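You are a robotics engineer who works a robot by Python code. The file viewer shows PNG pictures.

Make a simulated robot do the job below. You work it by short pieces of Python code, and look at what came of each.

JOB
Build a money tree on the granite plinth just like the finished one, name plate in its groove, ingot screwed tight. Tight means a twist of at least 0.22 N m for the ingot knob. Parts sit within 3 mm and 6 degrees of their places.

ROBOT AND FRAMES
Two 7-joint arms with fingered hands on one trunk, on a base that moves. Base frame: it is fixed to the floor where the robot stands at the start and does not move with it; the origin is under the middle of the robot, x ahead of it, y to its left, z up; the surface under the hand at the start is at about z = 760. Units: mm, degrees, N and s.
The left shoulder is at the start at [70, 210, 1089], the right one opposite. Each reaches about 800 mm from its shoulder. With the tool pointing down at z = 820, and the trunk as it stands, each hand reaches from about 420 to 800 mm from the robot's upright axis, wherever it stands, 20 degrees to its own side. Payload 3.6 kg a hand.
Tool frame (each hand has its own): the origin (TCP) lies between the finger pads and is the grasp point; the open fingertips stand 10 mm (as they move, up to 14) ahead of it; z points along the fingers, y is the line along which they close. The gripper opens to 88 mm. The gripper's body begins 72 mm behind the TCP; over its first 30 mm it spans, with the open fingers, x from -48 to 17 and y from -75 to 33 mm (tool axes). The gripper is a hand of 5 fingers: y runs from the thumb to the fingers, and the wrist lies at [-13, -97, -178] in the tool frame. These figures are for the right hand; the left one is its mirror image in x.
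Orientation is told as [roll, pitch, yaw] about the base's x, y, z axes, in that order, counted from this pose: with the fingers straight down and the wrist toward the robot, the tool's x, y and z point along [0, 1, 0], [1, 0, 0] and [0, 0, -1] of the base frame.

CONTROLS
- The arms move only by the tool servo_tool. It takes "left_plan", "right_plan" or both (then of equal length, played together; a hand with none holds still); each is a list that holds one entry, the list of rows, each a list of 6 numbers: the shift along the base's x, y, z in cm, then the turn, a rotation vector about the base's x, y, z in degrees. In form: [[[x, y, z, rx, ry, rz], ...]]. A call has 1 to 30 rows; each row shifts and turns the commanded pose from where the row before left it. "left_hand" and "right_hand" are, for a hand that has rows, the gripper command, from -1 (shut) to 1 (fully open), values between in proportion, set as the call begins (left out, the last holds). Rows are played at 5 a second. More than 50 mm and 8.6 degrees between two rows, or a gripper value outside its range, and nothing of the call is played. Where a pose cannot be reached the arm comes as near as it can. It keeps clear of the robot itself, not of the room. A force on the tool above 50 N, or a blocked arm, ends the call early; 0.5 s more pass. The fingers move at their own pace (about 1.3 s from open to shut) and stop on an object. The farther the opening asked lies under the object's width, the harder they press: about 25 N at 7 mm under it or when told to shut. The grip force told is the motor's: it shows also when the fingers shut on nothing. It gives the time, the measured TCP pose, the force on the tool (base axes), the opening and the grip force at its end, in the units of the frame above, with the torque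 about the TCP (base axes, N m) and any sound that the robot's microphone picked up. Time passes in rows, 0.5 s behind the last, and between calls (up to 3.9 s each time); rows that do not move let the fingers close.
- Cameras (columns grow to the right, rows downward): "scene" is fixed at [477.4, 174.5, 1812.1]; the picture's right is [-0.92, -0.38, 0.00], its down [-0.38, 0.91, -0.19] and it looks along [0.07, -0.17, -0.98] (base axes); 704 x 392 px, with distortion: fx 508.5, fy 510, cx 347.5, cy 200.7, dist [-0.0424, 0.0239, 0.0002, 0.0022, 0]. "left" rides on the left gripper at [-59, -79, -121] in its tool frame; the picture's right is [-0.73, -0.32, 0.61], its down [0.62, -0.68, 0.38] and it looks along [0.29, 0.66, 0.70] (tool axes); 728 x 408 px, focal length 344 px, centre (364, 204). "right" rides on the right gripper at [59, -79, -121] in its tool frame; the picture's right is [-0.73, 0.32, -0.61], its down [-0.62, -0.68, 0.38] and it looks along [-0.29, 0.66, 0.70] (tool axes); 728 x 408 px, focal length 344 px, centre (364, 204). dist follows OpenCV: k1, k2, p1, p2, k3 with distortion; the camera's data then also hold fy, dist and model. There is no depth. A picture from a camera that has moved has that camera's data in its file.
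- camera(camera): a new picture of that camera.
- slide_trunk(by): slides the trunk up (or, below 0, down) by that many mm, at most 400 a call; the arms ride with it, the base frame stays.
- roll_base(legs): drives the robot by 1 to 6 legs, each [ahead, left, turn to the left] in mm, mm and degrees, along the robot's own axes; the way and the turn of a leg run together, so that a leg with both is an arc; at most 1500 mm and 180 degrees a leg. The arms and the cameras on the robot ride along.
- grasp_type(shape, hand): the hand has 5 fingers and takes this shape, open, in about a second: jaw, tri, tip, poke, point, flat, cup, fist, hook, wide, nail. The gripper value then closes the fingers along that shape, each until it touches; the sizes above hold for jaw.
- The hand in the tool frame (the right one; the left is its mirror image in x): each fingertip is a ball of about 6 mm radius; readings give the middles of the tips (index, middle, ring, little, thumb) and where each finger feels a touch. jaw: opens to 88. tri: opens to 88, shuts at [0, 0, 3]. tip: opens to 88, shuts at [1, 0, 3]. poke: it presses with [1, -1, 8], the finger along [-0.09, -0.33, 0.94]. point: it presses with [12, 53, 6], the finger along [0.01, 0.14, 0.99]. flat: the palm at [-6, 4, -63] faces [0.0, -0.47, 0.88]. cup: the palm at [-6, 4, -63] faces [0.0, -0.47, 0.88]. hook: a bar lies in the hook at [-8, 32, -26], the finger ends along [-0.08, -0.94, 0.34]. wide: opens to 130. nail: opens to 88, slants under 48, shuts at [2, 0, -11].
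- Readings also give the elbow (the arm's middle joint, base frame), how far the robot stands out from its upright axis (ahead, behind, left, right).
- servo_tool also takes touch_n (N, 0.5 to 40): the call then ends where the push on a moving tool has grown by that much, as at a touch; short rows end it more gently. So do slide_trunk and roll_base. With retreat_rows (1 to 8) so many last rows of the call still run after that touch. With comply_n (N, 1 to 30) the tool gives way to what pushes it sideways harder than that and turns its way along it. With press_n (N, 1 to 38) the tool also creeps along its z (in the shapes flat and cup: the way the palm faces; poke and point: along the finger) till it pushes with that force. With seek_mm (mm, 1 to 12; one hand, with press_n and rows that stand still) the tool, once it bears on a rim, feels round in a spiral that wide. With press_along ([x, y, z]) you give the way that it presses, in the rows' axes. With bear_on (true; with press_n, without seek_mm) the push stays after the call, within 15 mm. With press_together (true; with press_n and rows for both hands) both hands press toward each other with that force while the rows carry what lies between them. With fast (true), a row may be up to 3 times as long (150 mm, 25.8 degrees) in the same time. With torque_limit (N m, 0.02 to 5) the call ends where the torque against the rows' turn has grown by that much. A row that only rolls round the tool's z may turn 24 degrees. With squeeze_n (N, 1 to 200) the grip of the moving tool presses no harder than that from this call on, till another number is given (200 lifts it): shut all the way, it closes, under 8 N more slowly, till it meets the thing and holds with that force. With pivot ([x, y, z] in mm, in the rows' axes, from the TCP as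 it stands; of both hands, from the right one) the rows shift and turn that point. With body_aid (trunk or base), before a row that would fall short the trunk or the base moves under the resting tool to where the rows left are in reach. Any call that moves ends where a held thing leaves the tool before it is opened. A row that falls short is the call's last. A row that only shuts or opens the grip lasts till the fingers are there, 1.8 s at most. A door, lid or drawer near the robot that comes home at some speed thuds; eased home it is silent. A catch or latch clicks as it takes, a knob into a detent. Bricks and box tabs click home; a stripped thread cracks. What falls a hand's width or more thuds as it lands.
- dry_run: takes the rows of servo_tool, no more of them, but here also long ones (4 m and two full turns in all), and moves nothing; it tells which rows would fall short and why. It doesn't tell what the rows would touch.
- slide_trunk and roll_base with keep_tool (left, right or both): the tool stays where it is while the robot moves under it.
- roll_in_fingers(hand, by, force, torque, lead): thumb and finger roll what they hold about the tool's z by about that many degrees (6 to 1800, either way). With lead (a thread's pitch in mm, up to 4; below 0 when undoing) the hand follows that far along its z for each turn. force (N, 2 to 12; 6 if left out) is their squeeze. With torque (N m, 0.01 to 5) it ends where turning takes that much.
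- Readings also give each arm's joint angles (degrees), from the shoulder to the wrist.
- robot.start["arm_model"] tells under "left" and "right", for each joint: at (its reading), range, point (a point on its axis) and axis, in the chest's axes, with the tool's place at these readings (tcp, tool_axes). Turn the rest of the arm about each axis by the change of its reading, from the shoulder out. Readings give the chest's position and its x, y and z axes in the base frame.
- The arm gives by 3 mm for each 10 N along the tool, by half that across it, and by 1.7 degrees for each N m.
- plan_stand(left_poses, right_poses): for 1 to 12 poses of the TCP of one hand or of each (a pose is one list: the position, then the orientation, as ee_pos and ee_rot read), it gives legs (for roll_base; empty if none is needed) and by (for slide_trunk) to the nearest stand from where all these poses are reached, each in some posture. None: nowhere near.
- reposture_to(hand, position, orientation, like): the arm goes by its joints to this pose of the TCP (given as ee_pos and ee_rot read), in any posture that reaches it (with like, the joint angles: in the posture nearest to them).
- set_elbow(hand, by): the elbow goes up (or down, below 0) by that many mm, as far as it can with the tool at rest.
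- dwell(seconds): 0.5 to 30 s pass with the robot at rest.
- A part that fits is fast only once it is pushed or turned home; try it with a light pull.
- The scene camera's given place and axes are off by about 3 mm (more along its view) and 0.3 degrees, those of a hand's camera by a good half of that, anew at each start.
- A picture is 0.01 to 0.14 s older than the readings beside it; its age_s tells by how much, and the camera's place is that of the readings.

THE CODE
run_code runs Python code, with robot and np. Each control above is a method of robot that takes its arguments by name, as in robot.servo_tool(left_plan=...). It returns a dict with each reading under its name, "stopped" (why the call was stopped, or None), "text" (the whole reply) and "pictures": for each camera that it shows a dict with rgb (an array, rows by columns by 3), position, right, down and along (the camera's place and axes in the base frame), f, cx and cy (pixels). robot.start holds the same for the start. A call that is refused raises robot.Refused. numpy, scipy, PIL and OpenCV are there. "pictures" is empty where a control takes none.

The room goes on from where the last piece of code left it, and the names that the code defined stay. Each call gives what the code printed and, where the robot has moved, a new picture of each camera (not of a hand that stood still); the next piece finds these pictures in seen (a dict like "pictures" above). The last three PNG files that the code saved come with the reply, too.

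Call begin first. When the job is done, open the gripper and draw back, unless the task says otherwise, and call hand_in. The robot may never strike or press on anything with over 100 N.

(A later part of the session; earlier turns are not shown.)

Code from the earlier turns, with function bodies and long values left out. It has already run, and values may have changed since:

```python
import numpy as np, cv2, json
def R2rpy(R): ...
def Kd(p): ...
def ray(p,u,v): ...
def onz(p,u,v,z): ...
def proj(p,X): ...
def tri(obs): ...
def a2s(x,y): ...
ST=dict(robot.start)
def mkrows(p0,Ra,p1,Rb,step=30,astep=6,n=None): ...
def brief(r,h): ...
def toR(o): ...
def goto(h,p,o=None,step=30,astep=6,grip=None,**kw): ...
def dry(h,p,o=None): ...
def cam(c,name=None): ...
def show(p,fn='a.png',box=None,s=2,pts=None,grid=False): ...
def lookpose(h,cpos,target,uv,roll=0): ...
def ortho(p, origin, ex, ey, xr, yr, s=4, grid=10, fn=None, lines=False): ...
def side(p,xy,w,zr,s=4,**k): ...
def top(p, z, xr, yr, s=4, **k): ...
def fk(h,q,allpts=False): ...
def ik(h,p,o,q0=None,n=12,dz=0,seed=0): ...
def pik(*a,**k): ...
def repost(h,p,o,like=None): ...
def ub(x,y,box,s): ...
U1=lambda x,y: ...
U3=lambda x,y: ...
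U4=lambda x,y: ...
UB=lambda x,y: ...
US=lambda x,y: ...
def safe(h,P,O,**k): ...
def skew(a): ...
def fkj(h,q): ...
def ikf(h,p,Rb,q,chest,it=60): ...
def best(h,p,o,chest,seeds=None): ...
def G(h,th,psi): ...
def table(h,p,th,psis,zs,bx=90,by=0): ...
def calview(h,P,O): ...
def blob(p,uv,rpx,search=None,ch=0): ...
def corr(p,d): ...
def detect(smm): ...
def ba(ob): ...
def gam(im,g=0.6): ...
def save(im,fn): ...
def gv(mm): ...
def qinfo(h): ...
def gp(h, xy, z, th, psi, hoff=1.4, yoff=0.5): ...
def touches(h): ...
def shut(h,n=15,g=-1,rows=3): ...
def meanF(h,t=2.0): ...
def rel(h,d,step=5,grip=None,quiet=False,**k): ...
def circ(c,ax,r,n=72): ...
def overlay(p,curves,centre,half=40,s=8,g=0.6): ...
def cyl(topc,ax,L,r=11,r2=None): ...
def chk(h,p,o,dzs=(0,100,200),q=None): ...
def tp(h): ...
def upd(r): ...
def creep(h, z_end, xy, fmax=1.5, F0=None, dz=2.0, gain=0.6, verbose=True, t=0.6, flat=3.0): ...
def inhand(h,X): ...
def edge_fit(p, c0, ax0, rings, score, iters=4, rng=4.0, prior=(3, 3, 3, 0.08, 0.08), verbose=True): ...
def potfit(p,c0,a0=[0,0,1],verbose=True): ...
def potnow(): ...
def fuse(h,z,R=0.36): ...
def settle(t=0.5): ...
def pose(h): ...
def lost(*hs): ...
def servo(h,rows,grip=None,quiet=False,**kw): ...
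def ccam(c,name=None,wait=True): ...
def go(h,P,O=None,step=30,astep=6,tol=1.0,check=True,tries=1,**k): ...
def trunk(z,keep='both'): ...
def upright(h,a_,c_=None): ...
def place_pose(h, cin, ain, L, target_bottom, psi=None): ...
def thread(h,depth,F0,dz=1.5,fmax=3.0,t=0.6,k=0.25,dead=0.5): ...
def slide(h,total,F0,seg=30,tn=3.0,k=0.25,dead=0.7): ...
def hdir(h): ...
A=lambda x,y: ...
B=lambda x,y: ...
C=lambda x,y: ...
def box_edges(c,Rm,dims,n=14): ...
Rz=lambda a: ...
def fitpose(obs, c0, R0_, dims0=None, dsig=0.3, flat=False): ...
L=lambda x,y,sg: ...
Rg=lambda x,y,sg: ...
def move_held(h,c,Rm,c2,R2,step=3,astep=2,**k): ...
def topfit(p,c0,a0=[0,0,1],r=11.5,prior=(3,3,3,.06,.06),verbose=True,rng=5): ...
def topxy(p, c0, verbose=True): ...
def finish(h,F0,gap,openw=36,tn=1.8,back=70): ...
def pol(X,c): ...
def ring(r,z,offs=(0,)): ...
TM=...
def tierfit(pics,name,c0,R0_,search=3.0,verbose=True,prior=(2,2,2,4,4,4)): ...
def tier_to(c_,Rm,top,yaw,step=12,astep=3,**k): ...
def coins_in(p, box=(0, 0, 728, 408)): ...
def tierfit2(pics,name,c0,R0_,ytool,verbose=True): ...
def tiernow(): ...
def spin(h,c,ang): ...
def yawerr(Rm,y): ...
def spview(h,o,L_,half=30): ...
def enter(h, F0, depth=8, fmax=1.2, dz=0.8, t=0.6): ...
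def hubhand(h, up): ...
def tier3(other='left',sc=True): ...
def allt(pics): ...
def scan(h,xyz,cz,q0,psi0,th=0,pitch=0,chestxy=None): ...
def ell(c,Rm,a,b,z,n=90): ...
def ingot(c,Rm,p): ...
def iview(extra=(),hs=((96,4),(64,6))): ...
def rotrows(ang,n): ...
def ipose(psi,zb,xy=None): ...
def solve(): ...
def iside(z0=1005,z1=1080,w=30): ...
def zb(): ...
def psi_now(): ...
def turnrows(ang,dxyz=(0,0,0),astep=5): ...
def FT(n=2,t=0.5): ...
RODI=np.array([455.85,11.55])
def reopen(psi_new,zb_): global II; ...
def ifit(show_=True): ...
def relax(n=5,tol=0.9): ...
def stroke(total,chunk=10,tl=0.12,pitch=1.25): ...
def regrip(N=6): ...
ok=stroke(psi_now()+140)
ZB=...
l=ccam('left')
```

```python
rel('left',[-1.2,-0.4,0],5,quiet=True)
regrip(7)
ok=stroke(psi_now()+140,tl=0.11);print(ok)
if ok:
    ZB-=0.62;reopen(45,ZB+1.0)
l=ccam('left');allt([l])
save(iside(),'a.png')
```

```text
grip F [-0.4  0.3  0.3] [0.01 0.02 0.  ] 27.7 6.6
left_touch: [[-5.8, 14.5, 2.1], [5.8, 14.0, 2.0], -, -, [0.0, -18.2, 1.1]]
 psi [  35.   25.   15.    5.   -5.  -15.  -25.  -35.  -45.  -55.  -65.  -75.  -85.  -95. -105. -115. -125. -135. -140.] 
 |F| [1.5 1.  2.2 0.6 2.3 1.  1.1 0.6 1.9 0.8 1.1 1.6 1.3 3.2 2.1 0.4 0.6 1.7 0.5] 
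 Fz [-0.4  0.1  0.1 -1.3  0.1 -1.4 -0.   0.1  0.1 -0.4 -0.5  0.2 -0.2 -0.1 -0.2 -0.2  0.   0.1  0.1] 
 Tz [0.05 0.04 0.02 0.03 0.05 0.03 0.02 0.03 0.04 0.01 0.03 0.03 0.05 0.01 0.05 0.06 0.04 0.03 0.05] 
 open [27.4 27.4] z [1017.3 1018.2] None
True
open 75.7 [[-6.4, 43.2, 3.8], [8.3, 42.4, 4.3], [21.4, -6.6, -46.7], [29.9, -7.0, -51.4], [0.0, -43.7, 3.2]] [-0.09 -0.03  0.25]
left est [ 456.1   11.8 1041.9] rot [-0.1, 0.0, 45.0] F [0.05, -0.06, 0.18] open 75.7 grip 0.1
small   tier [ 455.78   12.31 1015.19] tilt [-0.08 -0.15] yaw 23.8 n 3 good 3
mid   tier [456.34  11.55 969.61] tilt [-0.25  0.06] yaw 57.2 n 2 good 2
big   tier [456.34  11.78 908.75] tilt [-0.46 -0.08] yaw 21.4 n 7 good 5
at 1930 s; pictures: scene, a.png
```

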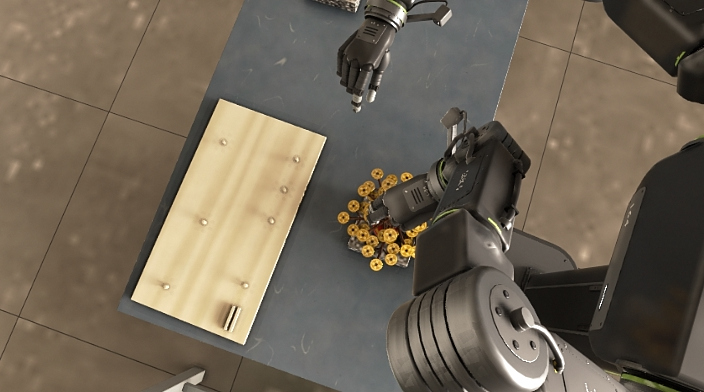

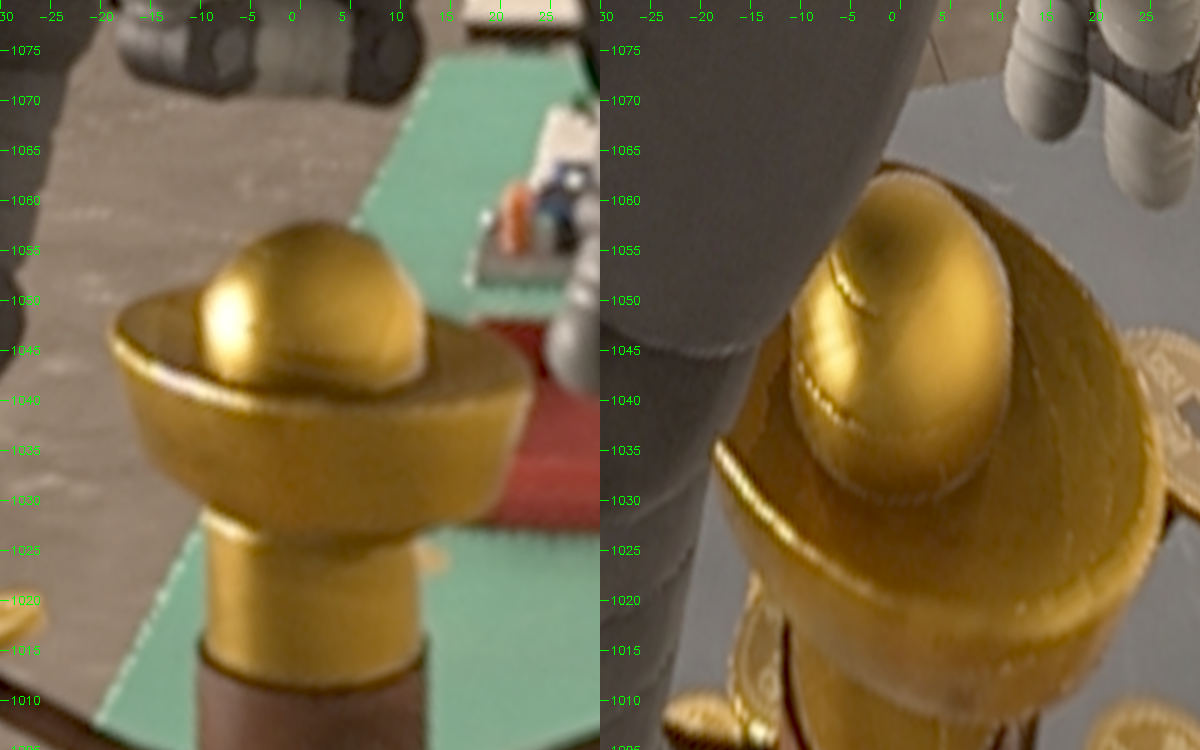

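```python
regrip(8)
ok=stroke(psi_now()+140,tl=0.11);print(ok)
if ok:
    ZB-=0.62;reopen(45,ZB+1.0)
l=ccam('left');allt([l])
save(iside(),'a.png')
```

```text
grip F [ 0.2 -0.4 -0.2] [ 0.03  0.03 -0.01] 26.6 8.1
left_touch: [[-5.5, 15.3, 2.0], [7.2, 15.1, 1.6], -, -, [0.2, -16.4, 2.2]]
 psi [  35.   25.   15.    5.   -5.  -15.  -25.  -35.  -45.  -55.  -65.  -75.  -85.  -95. -105. -115. -125. -135. -140.] 
 |F| [1.7 1.4 2.3 0.4 2.1 0.1 0.2 0.6 1.1 0.8 0.6 1.2 1.3 3.1 1.5 3.  2.2 0.8 1.9] 
 Fz [ 0.  -0.4 -0.4 -0.4 -0.3 -0.3 -0.1 -0.2 -0.3 -0.2  0.3 -0.2 -2.  -2.2 -1.8 -1.3 -0.8 -1.2 -0.6] 
 Tz [ 0.09  0.02  0.02  0.04  0.05  0.02  0.04  0.03  0.06  0.    0.03  0.03  0.08 -0.02  0.05  0.    0.04  0.08  0.05] 
 open [25.7 25.1] z [1016.6 1016.4] None
True
open 76.7 [[-6.4, 43.0, 3.9], [6.5, 43.7, 3.4], [21.4, -6.7, -47.4], [30.4, -8.2, -52.1], [-0.4, -43.9, 2.9]] [-0.26 -0.16 -0.15]
left est [ 456.3   12.4 1041.5] rot [0.3, 0.2, 44.7] F [0.03, -0.05, 0.12] open 76.7 grip 0.0
small   tier [ 455.12   12.45 1015.07] tilt [ 0.1  -0.23] yaw 23.9 n 3 good 3
mid   tier [455.46  11.68 969.57] tilt [-0.13  0.03] yaw 57.4 n 2 good 2
big   tier [455.28  12.14 907.44] tilt [-1.14  0.23] yaw 21.5 n 7 good 5
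at 1999 s; pictures: scene, a.png
```

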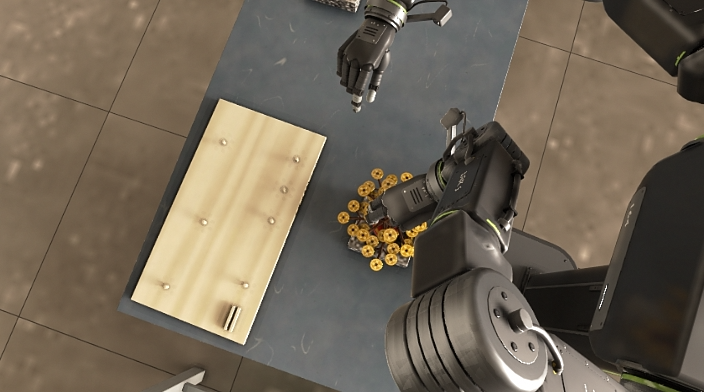

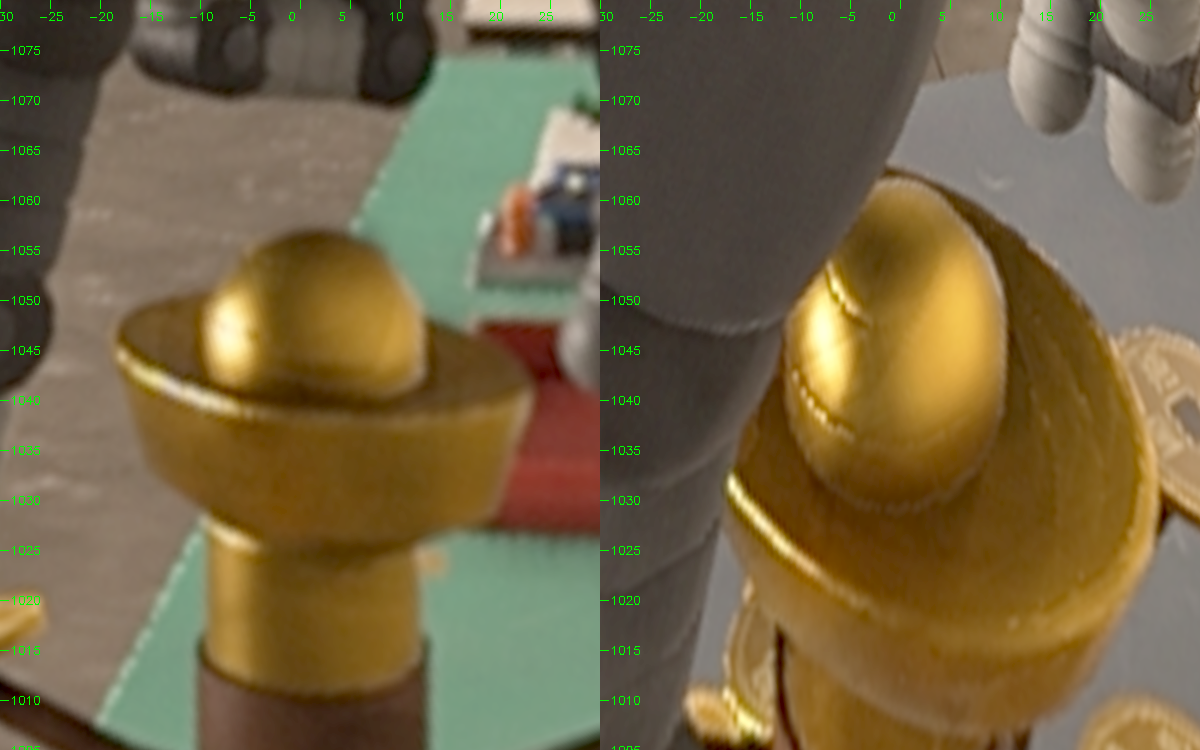

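```python
rel('left',[-0.4,0,0],5,quiet=True)
regrip(8)
ok=stroke(psi_now()+140,tl=0.11);print(ok)
if ok:
    ZB-=0.62;reopen(45,ZB+1.0)
l=ccam('left');allt([l])
save(iside(),'a.png')
```

```text
grip F [-0.6 -0.5  0. ] [ 0.01  0.03 -0.02] 26.4 7.7
left_touch: [[-5.3, 15.2, 2.2], [6.0, 14.0, 2.4], -, -, [0.1, -17.5, 1.8]]
 psi [  35.   25.   15.    5.   -5.  -15.  -25.  -35.  -45.  -55.  -65.  -75.  -85.  -95. -105. -115. -125.] 
 |F| [1.2 1.4 0.4 0.4 2.8 1.  2.3 0.8 0.6 0.7 2.2 0.4 1.3 2.  2.5 2.1 1.7] 
 Fz [ 0.4 -0.3  0.2  0.4  0.   0.4  0.  -0.1 -0.3 -0.  -0.2  0.1 -0.3 -0.6 -0.2  0.3 -0.8] 
 Tz [0.05 0.02 0.03 0.02 0.01 0.05 0.04 0.08 0.07 0.07 0.07 0.07 0.09 0.09 0.11 0.11 0.16] 
 open [26.1 26.3] z [1016.5 1016.2] None
False
smallTraceback (most recent call last):
  File "code176", line 6, in <module>
    l=ccam('left');allt([l])
                   ~~~~^^^^^
  File "code144", line 11, in allt
    for n,z,y in (('small',1015.5,22.2),('mid',969.5,58.2),('big',909,22)): print(n,end='');tierfit(pics,n,[455.3,10.8,z],Rz(y),3.0,prior=(1.5,1.5,.7,1,1,4))
                                                                                            ~~~~~~~^^^^^^^^^^^^^^^^^^^^^^^^^^^^^^^^^^^^^^^^^^^^^^^^^^^^^^^^^^
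  File "code93", line 19, in tierfit
    s=least_squares(f,x,loss='cauchy');x=s.x
  File "code93", line 18, in <lambda>
    f=lambda x:np.r_[np.concatenate([proj(p,W(x)[i])-uv for p,i,uv in ob])/.25,x/np.array(prior)]
                     ~~~~~~~~~~~~~~^^^^^^^^^^^^^^^^^^^^^^^^^^^^^^^^^^^^^^^
ValueError: need at least one array to concatenate
at 2055 s; pictures: scene, left
```

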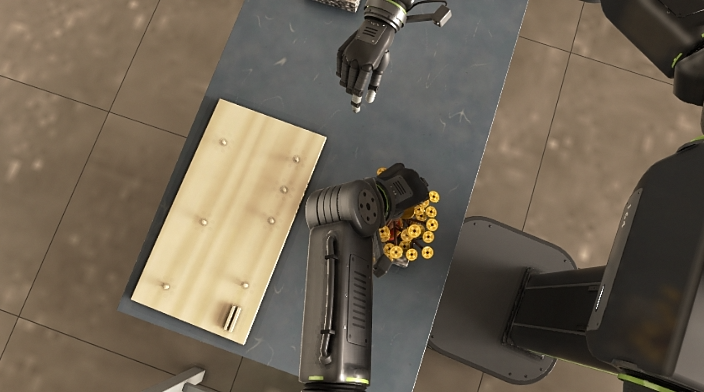

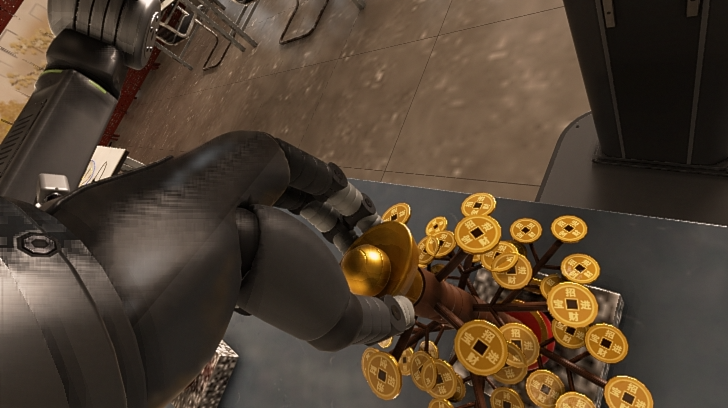

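```python
import io,contextlib
def yawfit(pics,n,z,ys=np.arange(0,72,3.0),xy=(455.6,11.3),verbose=True):
    res=[]
    for y in ys:
        buf=io.StringIO()
        try:
            with contextlib.redirect_stdout(buf): c,Rm=tierfit(pics,n,[*xy,z],Rz(y),3.0,prior=(1,1,.5,.5,.5,4))
        except Exception as ex: continue
        res.append((int(buf.getvalue().split('good')[1]),buf.getvalue().strip(),np.degrees(np.arctan2(Rm[1,0],Rm[0,0]))%72))
    res.sort(key=lambda a:-a[0])
    if verbose:
        print(n,res[0][1]);
        for r_ in res[1:]:
            if abs((r_[2]-res[0][2]+36)%72-36)>3: print('      next best',r_[1]);break
    return res[0][2]
ZT=dict(small=1015.3,mid=969.5,big=909)
l=ccam('left');p=ccam('right');s=ccam('scene')
for n in ZT: yawfit([l,p,s],n,ZT[n])
save(iside(),'a.png');show(p,'b.png',(0,130,260,408),4)
print(FT(4))
```

```text
small tier [ 454.62   11.62 1013.89] tilt [-0.    0.31] yaw 5.3 n 10 good 4
      next best tier [ 455.73    5.12 1013.26] tilt [-1.    0.49] yaw 13.9 n 7 good 2
mid tier [455.22  11.6  969.45] tilt [ 0.15 -1.39] yaw 41.6 n 7 good 3
      next best tier [459.02   8.65 967.85] tilt [ 0.04 -0.09] yaw 25.4 n 3 good 2
big tier [456.17  11.01 908.75] tilt [0.18 0.04] yaw 14.5 n 16 good 10
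      next best tier [455.87  10.68 909.07] tilt [-0.12  0.2 ] yaw 51.0 n 11 good 5
(array([ 1.03,  1.8 , -0.48]), array([-0.01,  0.02,  0.11]))
at 2059 s; pictures: scene, a.png, b.png
```

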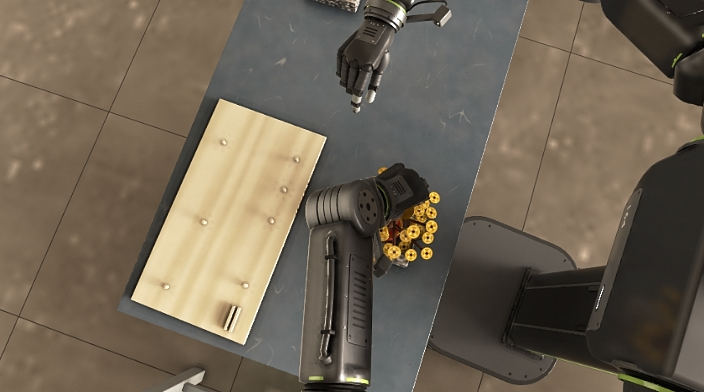

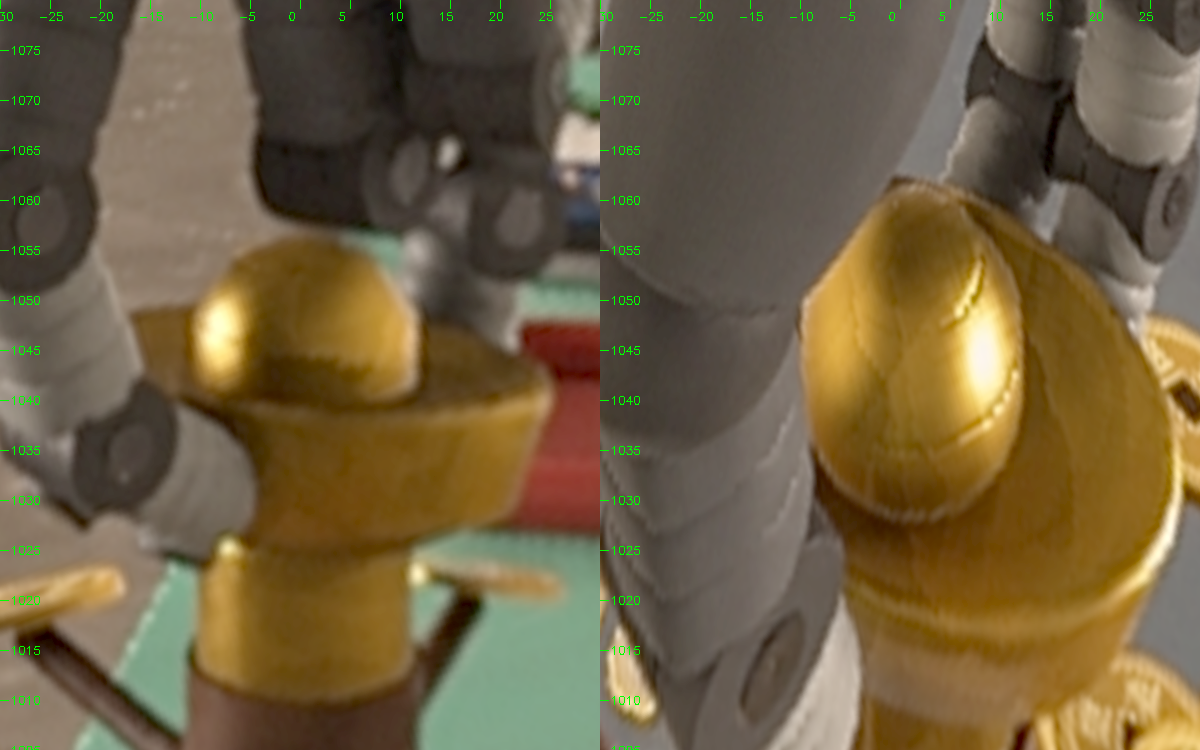

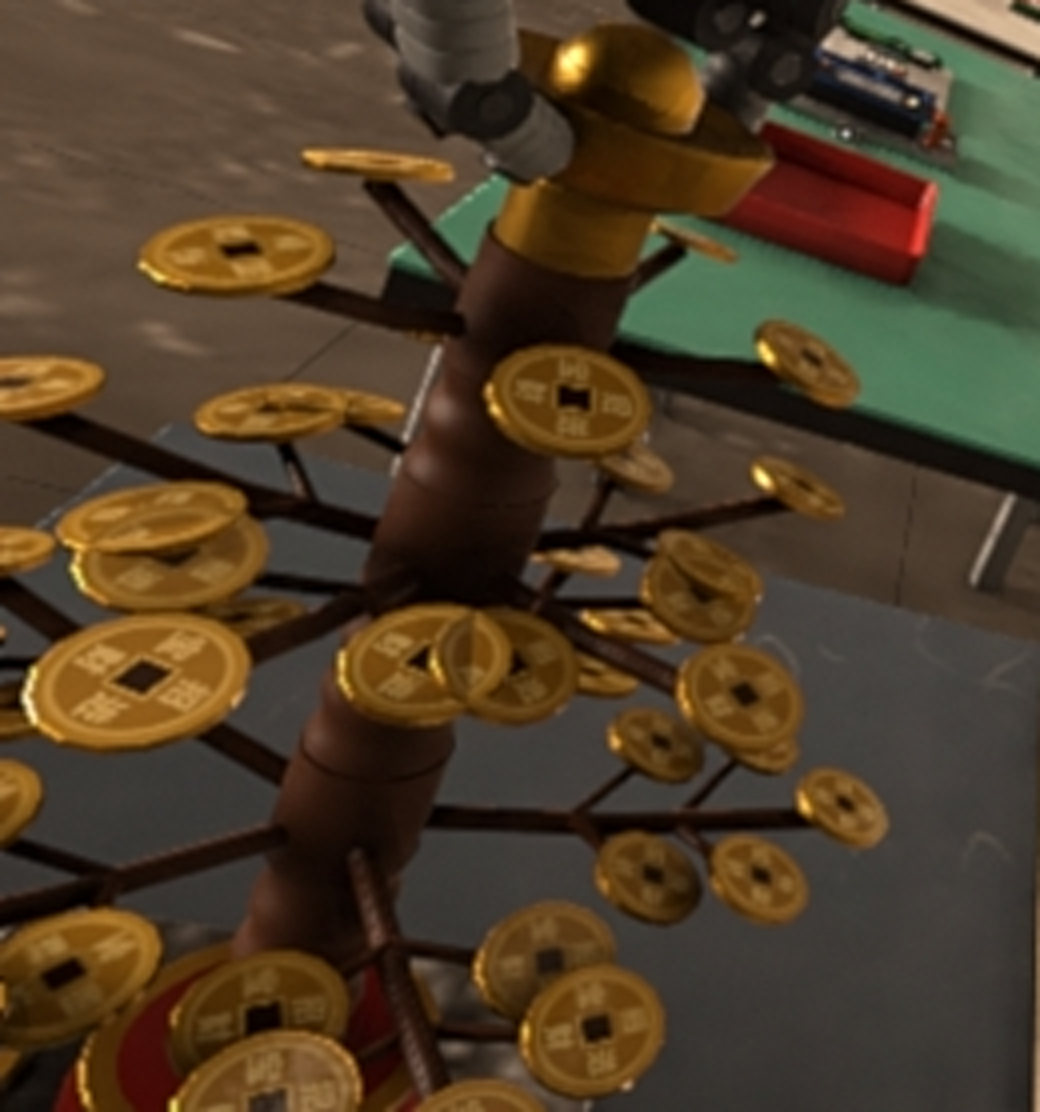

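```python
print(TM['mid'],TM['big'][:6])
YW=dict(small=5.3,mid=41.6,big=14.5)
def track(pics,span=(0,3,-3,6,-6,9)):
    out=[]
    for n in YW:
        y=yawfit(pics,n,ZT[n]-(0.8 if n=='small' else 0),ys=[YW[n]+d for d in span],verbose=False);YW[n]+=(y-YW[n]+36)%72-36;out.append('%s %.1f'%(n,YW[n]))
    return ' '.join(out)
relax()
for i in range(12):
    F,T=FT(1);lat=np.clip(F[:2]*0.3,-.7,.7)
    servo('left',turnrows(6 if i<8 else 10,[*lat,0],3),quiet=True);F,T=FT(2)
    print('psi %.0f'%psi_now(),F.round(1),T[2].round(3),track([ccam('right',wait=False),ccam('left',wait=False)]))
```

```text
[[ 65.3    0.    -6.3 ]
 [ 20.18  62.1   -6.3 ]
 [-52.83  38.38  -6.3 ]
 [-52.83 -38.38  -6.3 ]
 [ 20.18 -62.1   -6.3 ]] [[ 87.55   0.    -6.25]
 [ 27.05  83.26  -6.25]
 [-70.83  51.46  -6.25]
 [-70.83 -51.46  -6.25]
 [ 27.05 -83.26  -6.25]
 [ 69.67 -21.97  -7.25]]
psi -119 [-1.   1.2 -0.3] -0.08 small 5.3 mid 38.1 big 13.1
psi -113 [-2.5  0.1  0.1] -0.06 small 5.1 mid 40.3 big 14.1
psi -107 [-0.8  0.1  0.1] -0.1 small 6.7 mid 41.7 big 15.0
psi -101 [-0.5 -1.  -0.6] -0.075 small 8.7 mid 43.5 big 15.8
psi -95 [-0.3 -0.3 -0. ] -0.1 small 10.1 mid 46.7 big 16.2
psi -89 [ 0.3 -0.7  0. ] -0.09 small 12.0 mid 46.9 big 16.9
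psi -83 [ 0.  -0.6 -0.4] -0.07 small 13.1 mid 49.4 big 17.5
psi -77 [ 2.  -1.6 -0.2] -0.065 small 14.0 mid 50.4 big 18.1
psi -67 [-2.1 -0.7 -0.3] -0.04 small 15.4 mid 50.6 big 18.5
psi -57 [ 1.8 -1.5  0.4] -0.065 small 16.9 mid 51.9 big 19.1
psi -47 [ 0.3 -0.1 -0.1] -0.06 small 17.2 mid 52.1 big 19.4
psi -37 [ 0.  -1.9 -0.1] -0.065 small 18.1 mid 52.8 big 19.6
at 2093 s; pictures: scene, left
```

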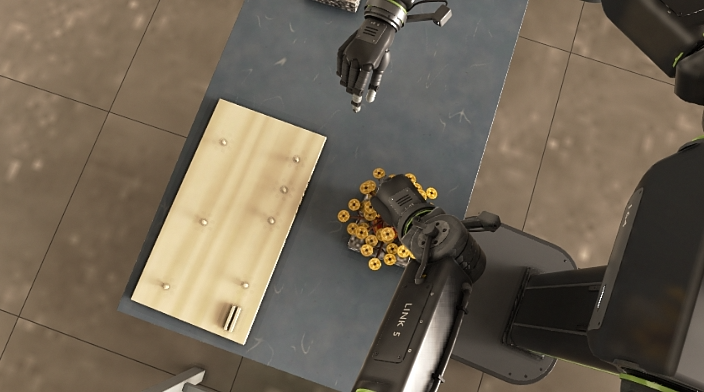

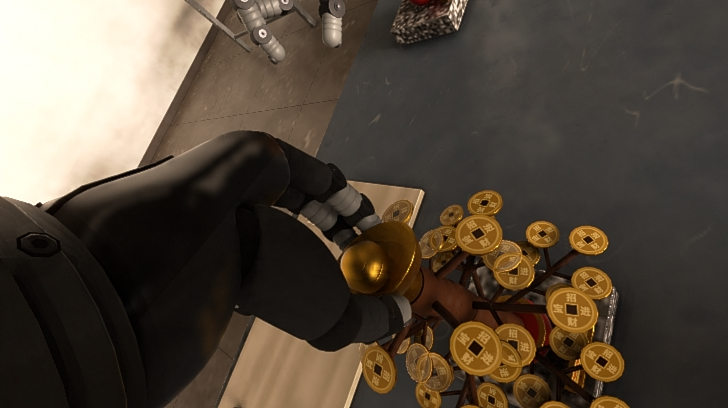

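```python
servo('left',[[0]*6]*5,grip=-1,squeeze_n=13,quiet=True);print(relax(),ST['left_opening'],ST['left_finger_force']);touches('left')
print(track([ccam('right'),ccam('left',wait=False)]))
t0=ST['clock']
r=servo('left',turnrows(-88,[0,0,-0.3],8),quiet=True,torque_limit=0.22);print(r['stopped'],ST['clock']-t0,r['left_wrist_force'],r['left_wrist_torque'])
F,T=FT(3);print('psi %.0f'%psi_now(),F.round(1),T[2].round(3),ST['left_opening'])
l=ccam('left');p=ccam('right',wait=False)
print(track([p,l],span=(0,-3,-6,-9,-12,-15,-18)))
save(iside(),'a.png')
```

```text
(array([-0.4 , -0.43, -0.11]), array([ 0.02, -0.04, -0.05])) 25.8 12.4
left_touch: [[-6.1, 14.7, 1.7], [6.8, 14.7, 3.8], -, -, [0.2, -17.6, 1.9]]
small 18.3 mid 53.3 big 19.7
None 2.800000000000182 [0.9, 3.1, -0.4] [0.04, -0.03, 0.14]
psi -125 [ 0.8  4.1 -0.2] 0.143 25.2
small 13.7 mid 49.7 big 18.4
at 2101 s; pictures: scene, left, a.png
```

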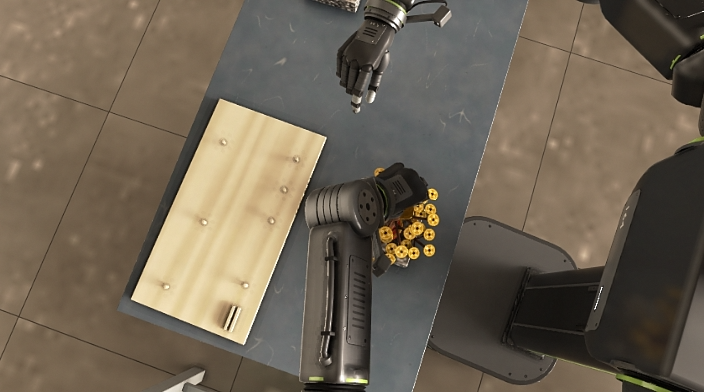

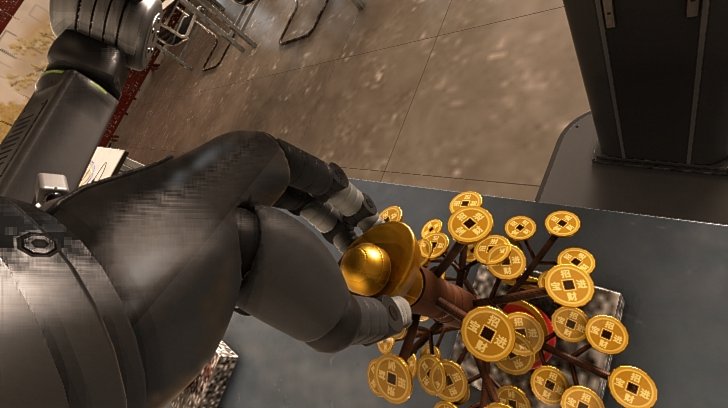

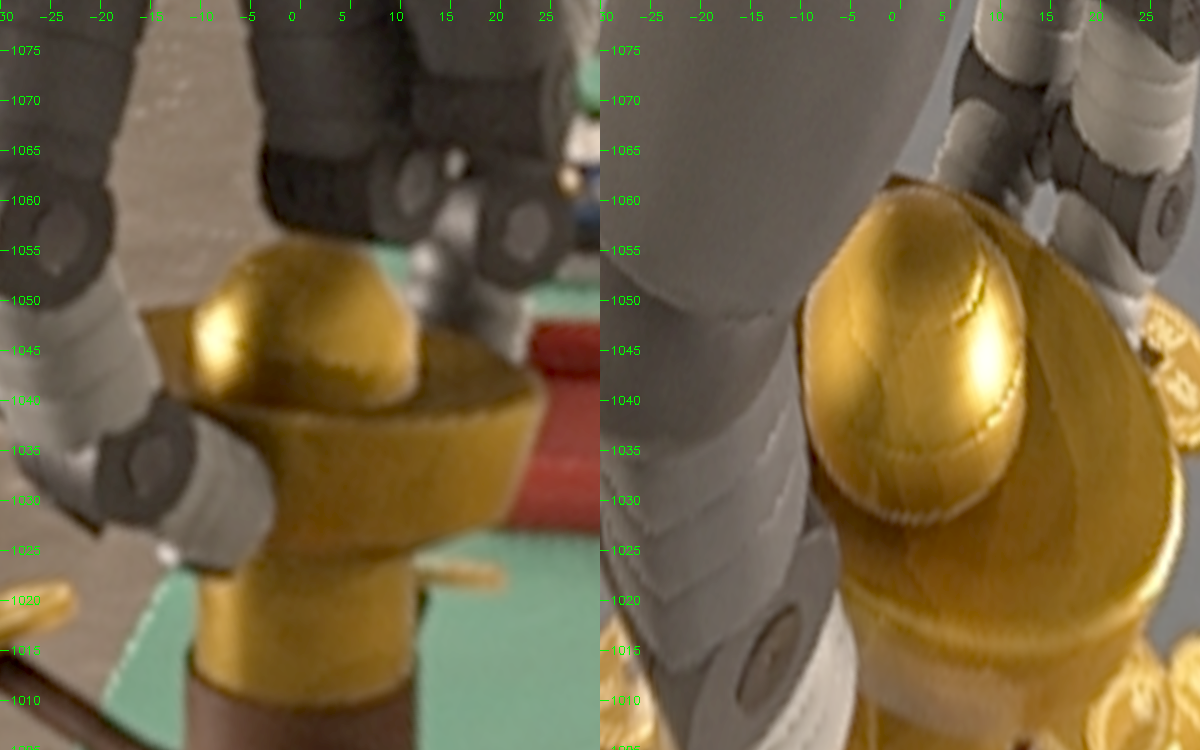

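```python
print(relax())
for roll in (10,20,30):
    P,O=lookpose('right',np.array([540,-265,1090.]),[456,10,915],(185,205),roll);chk('right',P,O,dzs=(0,))
```

```text
(array([-0.35,  0.49,  0.02]), array([-0.03,  0.03,  0.08]))
right
     [ 575.35 -129.71 1022.32]
     [ 10.   -31.3   91.32]
     dz0: m3 [ 60  38 -60  67 133 -78 -76] ez1133
right
     [ 576.94 -136.8  1010.41]
     [ 20.   -27.96  80.68]
     dz0: m4 [ 59  38 -60  66 132 -77 -67] ez1129
right
     [ 575.62 -145.62  997.2 ]
     [ 30.   -22.36  69.92]
     dz0: m5 [ 57  39 -60  65 130 -76 -56] ez1125
at 2104 s; pictures: scene
```

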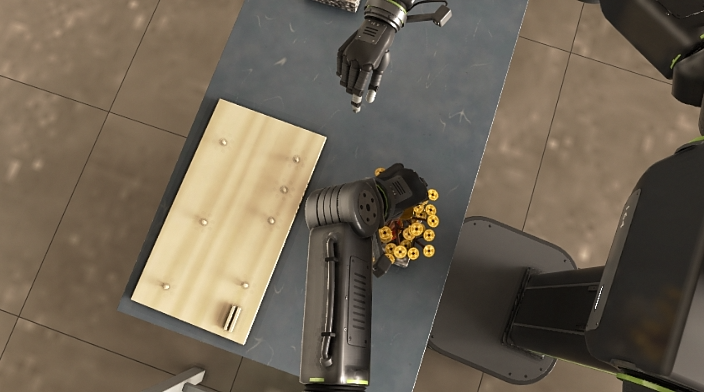

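```python
servo('left',[[0]*6]*7,grip=gv(74),quiet=True)
cands=[]
for cp in ([540,-265,1110],[480,-270,1110],[420,-270,1110],[440,-250,1130],[500,-250,1140]):
  for roll in (10,25):
    for uv in ((150,215),(200,215)):
        P,O=lookpose('right',np.array(cp,float),[456,10,915],uv,roll)
        r=best('right',P,O,np.array(ST['chest position']),[ST['right_joint angles']])
        if r is not None: cands.append((round(r[1]),cp,roll,uv,P.round(),O.round(),round(np.hypot(P[0]-456,P[1]-11))))
for c in sorted(cands,key=lambda a:-a[0])[:10]: print(c)
```

```text
(30, [420, -270, 1110], 25, (150, 215), array([ 512., -183., 1020.]), array([ 25., -24.,  45.]), 202)
(30, [440, -250, 1130], 25, (150, 215), array([ 523., -169., 1027.]), array([ 25., -18.,  46.]), 192)
(27, [420, -270, 1110], 10, (150, 215), array([ 515., -168., 1042.]), array([ 10., -31.,  63.]), 189)
(27, [440, -250, 1130], 10, (150, 215), array([ 528., -150., 1050.]), array([ 10., -26.,  65.]), 177)
(26, [420, -270, 1110], 25, (200, 215), array([ 499., -173., 1018.]), array([ 25., -23.,  53.]), 189)
(26, [440, -250, 1130], 25, (200, 215), array([ 511., -158., 1026.]), array([ 25., -17.,  54.]), 178)
(24, [420, -270, 1110], 10, (200, 215), array([ 502., -161., 1036.]), array([ 10., -28.,  69.]), 178)
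(24, [440, -250, 1130], 10, (200, 215), array([ 514., -144., 1044.]), array([ 10., -23.,  72.]), 165)
(19, [480, -270, 1110], 25, (150, 215), array([ 551., -165., 1020.]), array([ 25., -24.,  58.]), 200)
(19, [500, -250, 1140], 25, (150, 215), array([ 563., -155., 1034.]), array([ 25., -16.,  59.]), 197)
at 2107 s; pictures: scene, left
```

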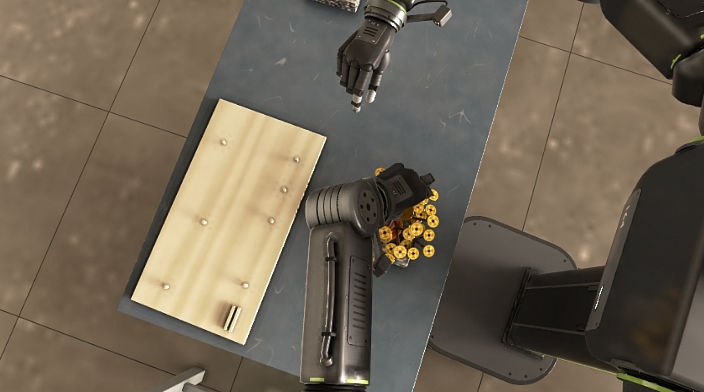

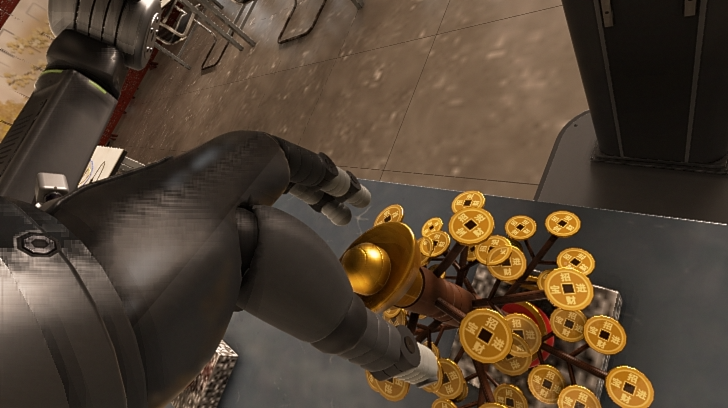

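```python
go('right',[545,-165,1050],[22,-30,58],step=15,astep=4)
go('right',[512,-183,1020],[25,-24,45],step=15,astep=4)
p=ccam('right');l=ccam('left');print(track([p,l],span=(0,2,-2)))
show(p,'a.png',(0,40,330,408),3)
save(gam(top(p,798.5,(380,530),(-70,90),6,grid=10)),'b.png')
```

```text
right est [ 545.2 -165.5 1049.7] rot [22.1, -29.9, 58.0] F [-0.31, 0.08, 0.03] open 28.2 grip 0.0
right est [ 512.2 -182.8 1020.3] rot [25.0, -23.9, 44.8] F [0.19, 0.1, -0.04] open 28.2 grip 0.1
small 12.8 mid 48.0 big 17.2
at 2114 s; pictures: scene, right, a.png, b.png
```

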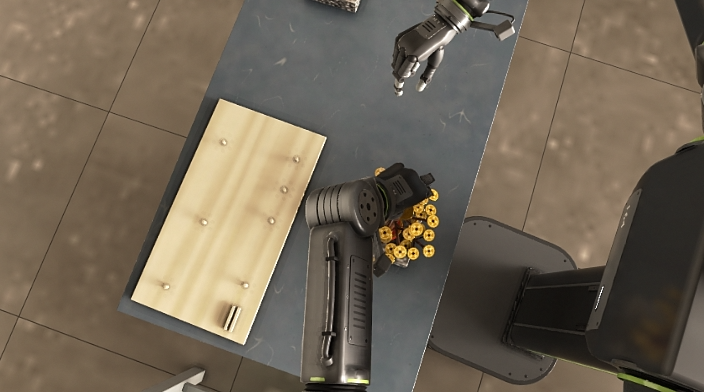

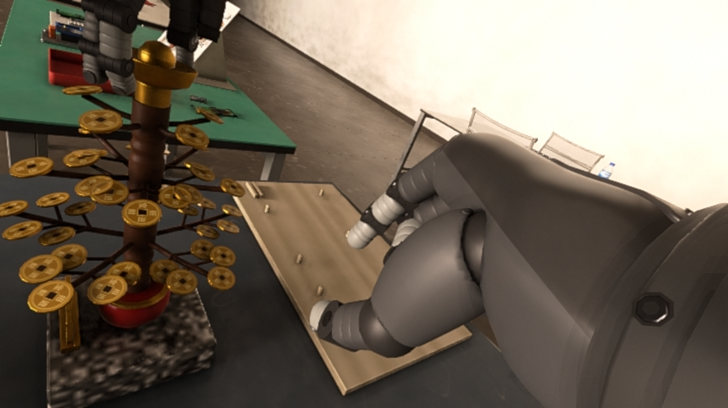

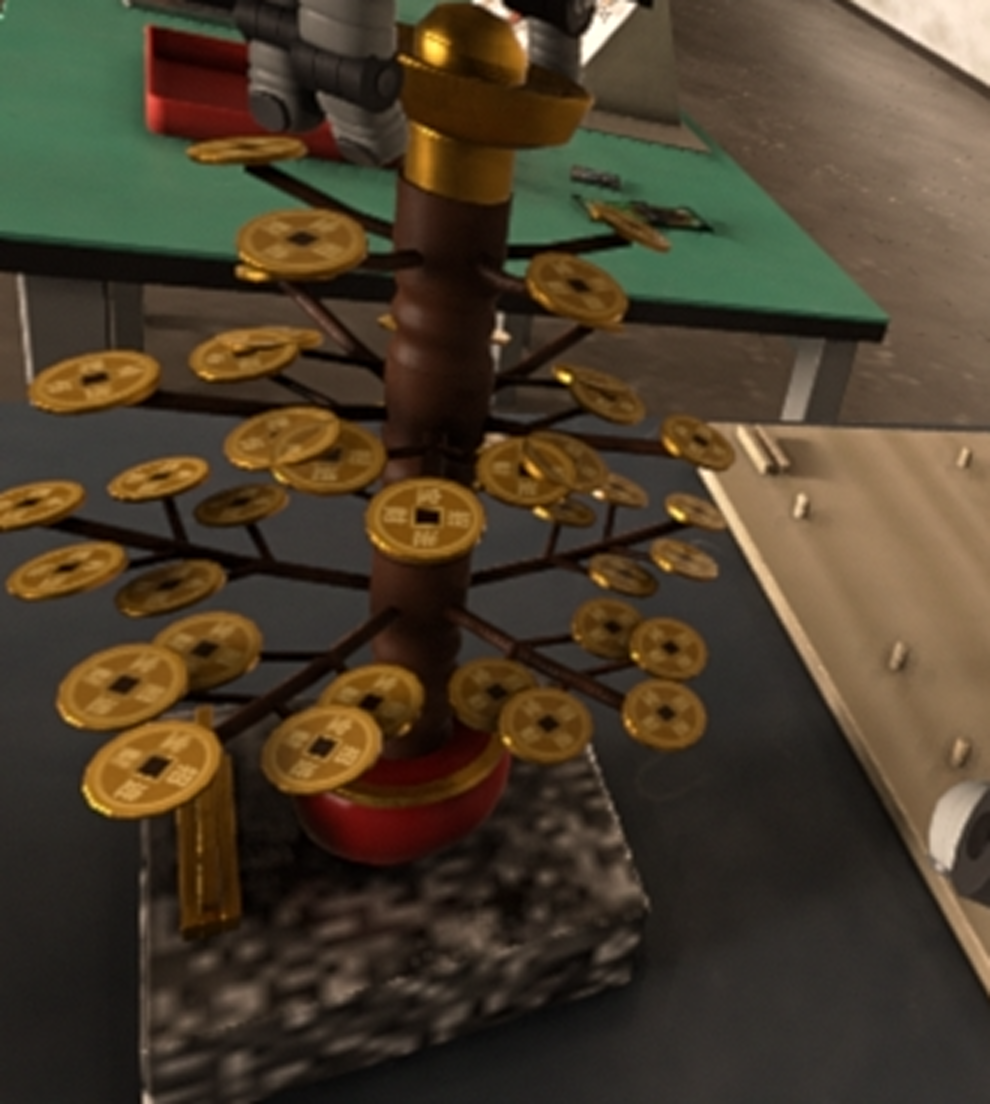

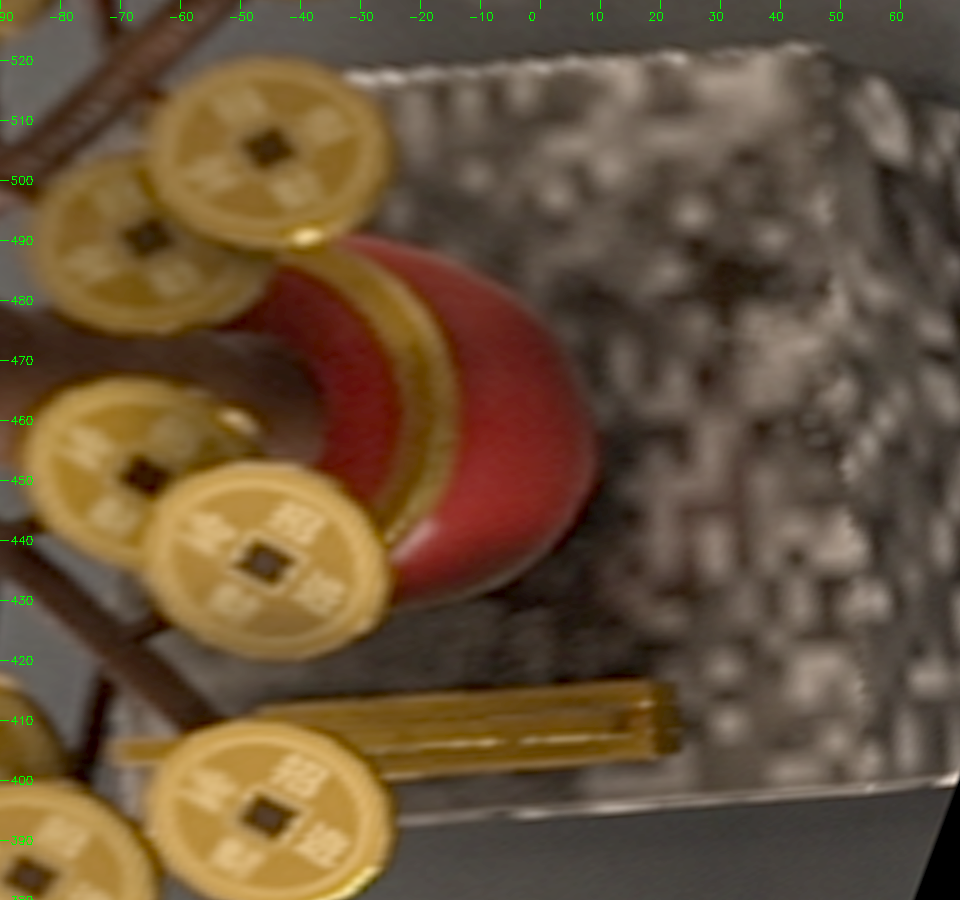

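```python
def plimg(q): return cv2.GaussianBlur(cv2.cvtColor(top(q,798.5,(380,530),(-70,90),3),cv2.COLOR_RGB2GRAY).astype(np.float32),(0,0),1.5)
PL0=plimg(p);PM=np.zeros(PL0.shape,np.uint8);PM[(530-520)*3:(530-420)*3,(90+12)*3:(90+48)*3]=255;PW=np.eye(2,3,dtype=np.float32)
def plinth(q):
    global PW
    a=plimg(q);W=PW.copy()
    # template = new picture warped to the reference
    cc,W=cv2.findTransformECC(a/a[PM>0].mean(),PL0/PL0[PM>0].mean(),W,cv2.MOTION_EUCLIDEAN,(3,200,1e-6),PM,5);PW=W
    Wi=cv2.invertAffineTransform(W);c=np.array([(90-11)*3,(530-456)*3,1]);d=(Wi@c-c[:2])/3
    return 'plinth dyaw %.1f dx %.1f dy %.1f cc %.2f'%(-np.degrees(np.arctan2(Wi[1,0],Wi[0,0])),-d[1],-d[0],cc)
print(plinth(ccam('right')))
for q in (p,l):
    for n in ZT: yawfit([q],n,ZT[n]-(.8 if n=='small' else 0),ys=[YW[n]-2,YW[n],YW[n]+2])
c=np.array([*RODI,1013.9])
save(np.hstack([overlay(l,ingot(c,Rz(y),l)[:1],c+[0,0,22],70,4) for y in (-125,-117,-109)]),'a.png')
```

```text
plinth dyaw 0.0 dx 0.0 dy 0.0 cc 1.00
small tier [ 455.24   11.16 1014.54] tilt [-0.11  0.04] yaw 11.3 n 2 good 2
mid tier [455.59   9.35 969.44] tilt [-0.17  0.02] yaw 47.3 n 3 good 3
big tier [455.76  10.45 908.91] tilt [-0.3  -0.22] yaw 17.2 n 12 good 12
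small tier [ 453.65   12.15 1014.15] tilt [-0.07 -0.09] yaw 11.5 n 3 good 2
mid tier [453.92  11.33 969.48] tilt [-0.03 -0.04] yaw 47.3 n 2 good 2
big tier [453.6   10.39 908.63] tilt [-0.16  0.05] yaw 17.3 n 7 good 6
at 2115 s; pictures: scene, a.png
```

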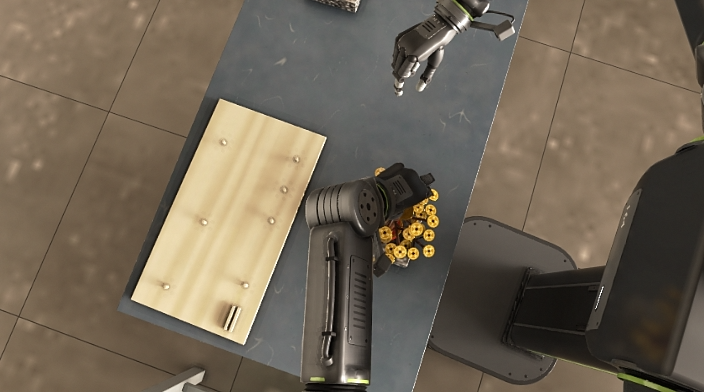

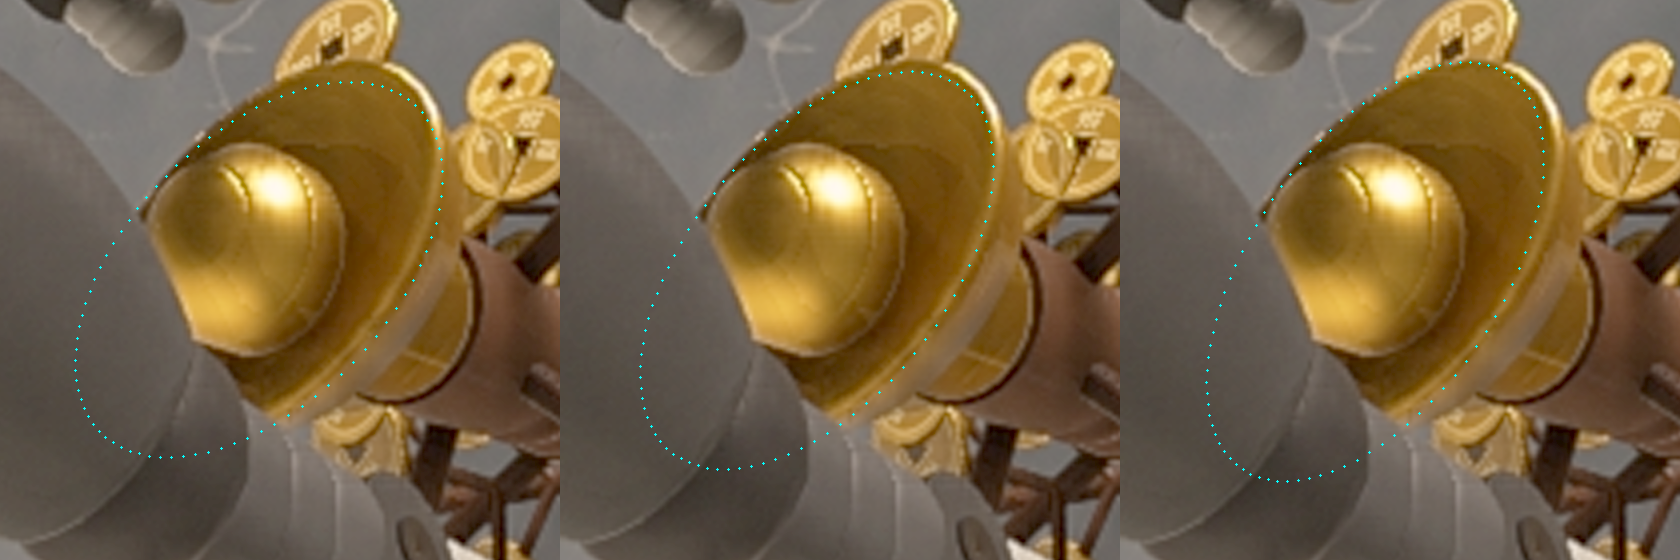

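```python
YW=dict(small=11.4,mid=47.3,big=17.2)
def state(sp=(0,3,-3,6,-6,9,-9,13,-13)):
    p=ccam('right');return 'psi %.0f '%psi_now()+track([p],span=sp)+' | '+plinth(p)
servo('left',turnrows(10,[-0.8,0.5,0],5),quiet=True);print(zb())
regrip(13);print(relax())
for i in range(5):
    F,T=FT(1);lat=np.clip(F[:2]*0.3,-.7,.7)
    servo('left',turnrows(10,[*lat,0],0.8),quiet=True);F,T=FT(2)
    print(F.round(1),T[2].round(3),state((0,3,6,9)))
```

```text
[ 452.7   11.9 1015.4]
grip F [ 0.1 -0.3 -0.5] [-0.02 -0.01 -0.03] 24.0 10.8
left_touch: [[-6.0, 14.4, 3.4], [7.1, 14.4, 2.7], -, -, [-0.1, -17.3, 2.0]]
(array([ 0.06, -0.06,  0.21]), array([ 0.  ,  0.  , -0.03]))
[-0.   0.4 -0.1] -0.11 psi -105 small 14.5 mid 50.6 big 18.6 | plinth dyaw 0.0 dx -0.6 dy -1.5 cc 1.00
[ 0.9  0.2 -0.2] -0.085 psi -95 small 19.3 mid 54.5 big 20.3 | plinth dyaw 0.0 dx -0.6 dy -1.4 cc 0.99
[ 0.9 -2.1 -0.1] -0.08 psi -85 small 22.5 mid 57.8 big 21.7 | plinth dyaw -0.1 dx -0.5 dy -0.7 cc 0.99
[ 0.6 -0.5  0.1] -0.115 psi -75 small 25.3 mid 60.4 big 22.8 | plinth dyaw -0.2 dx 0.2 dy -0.2 cc 0.98
[ 1.7 -2.  -0.4] -0.08 psi -65 small 28.2 mid 63.6 big 24.3 | plinth dyaw -0.0 dx -1.1 dy -0.2 cc 0.98
at 2148 s; pictures: scene, left
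```

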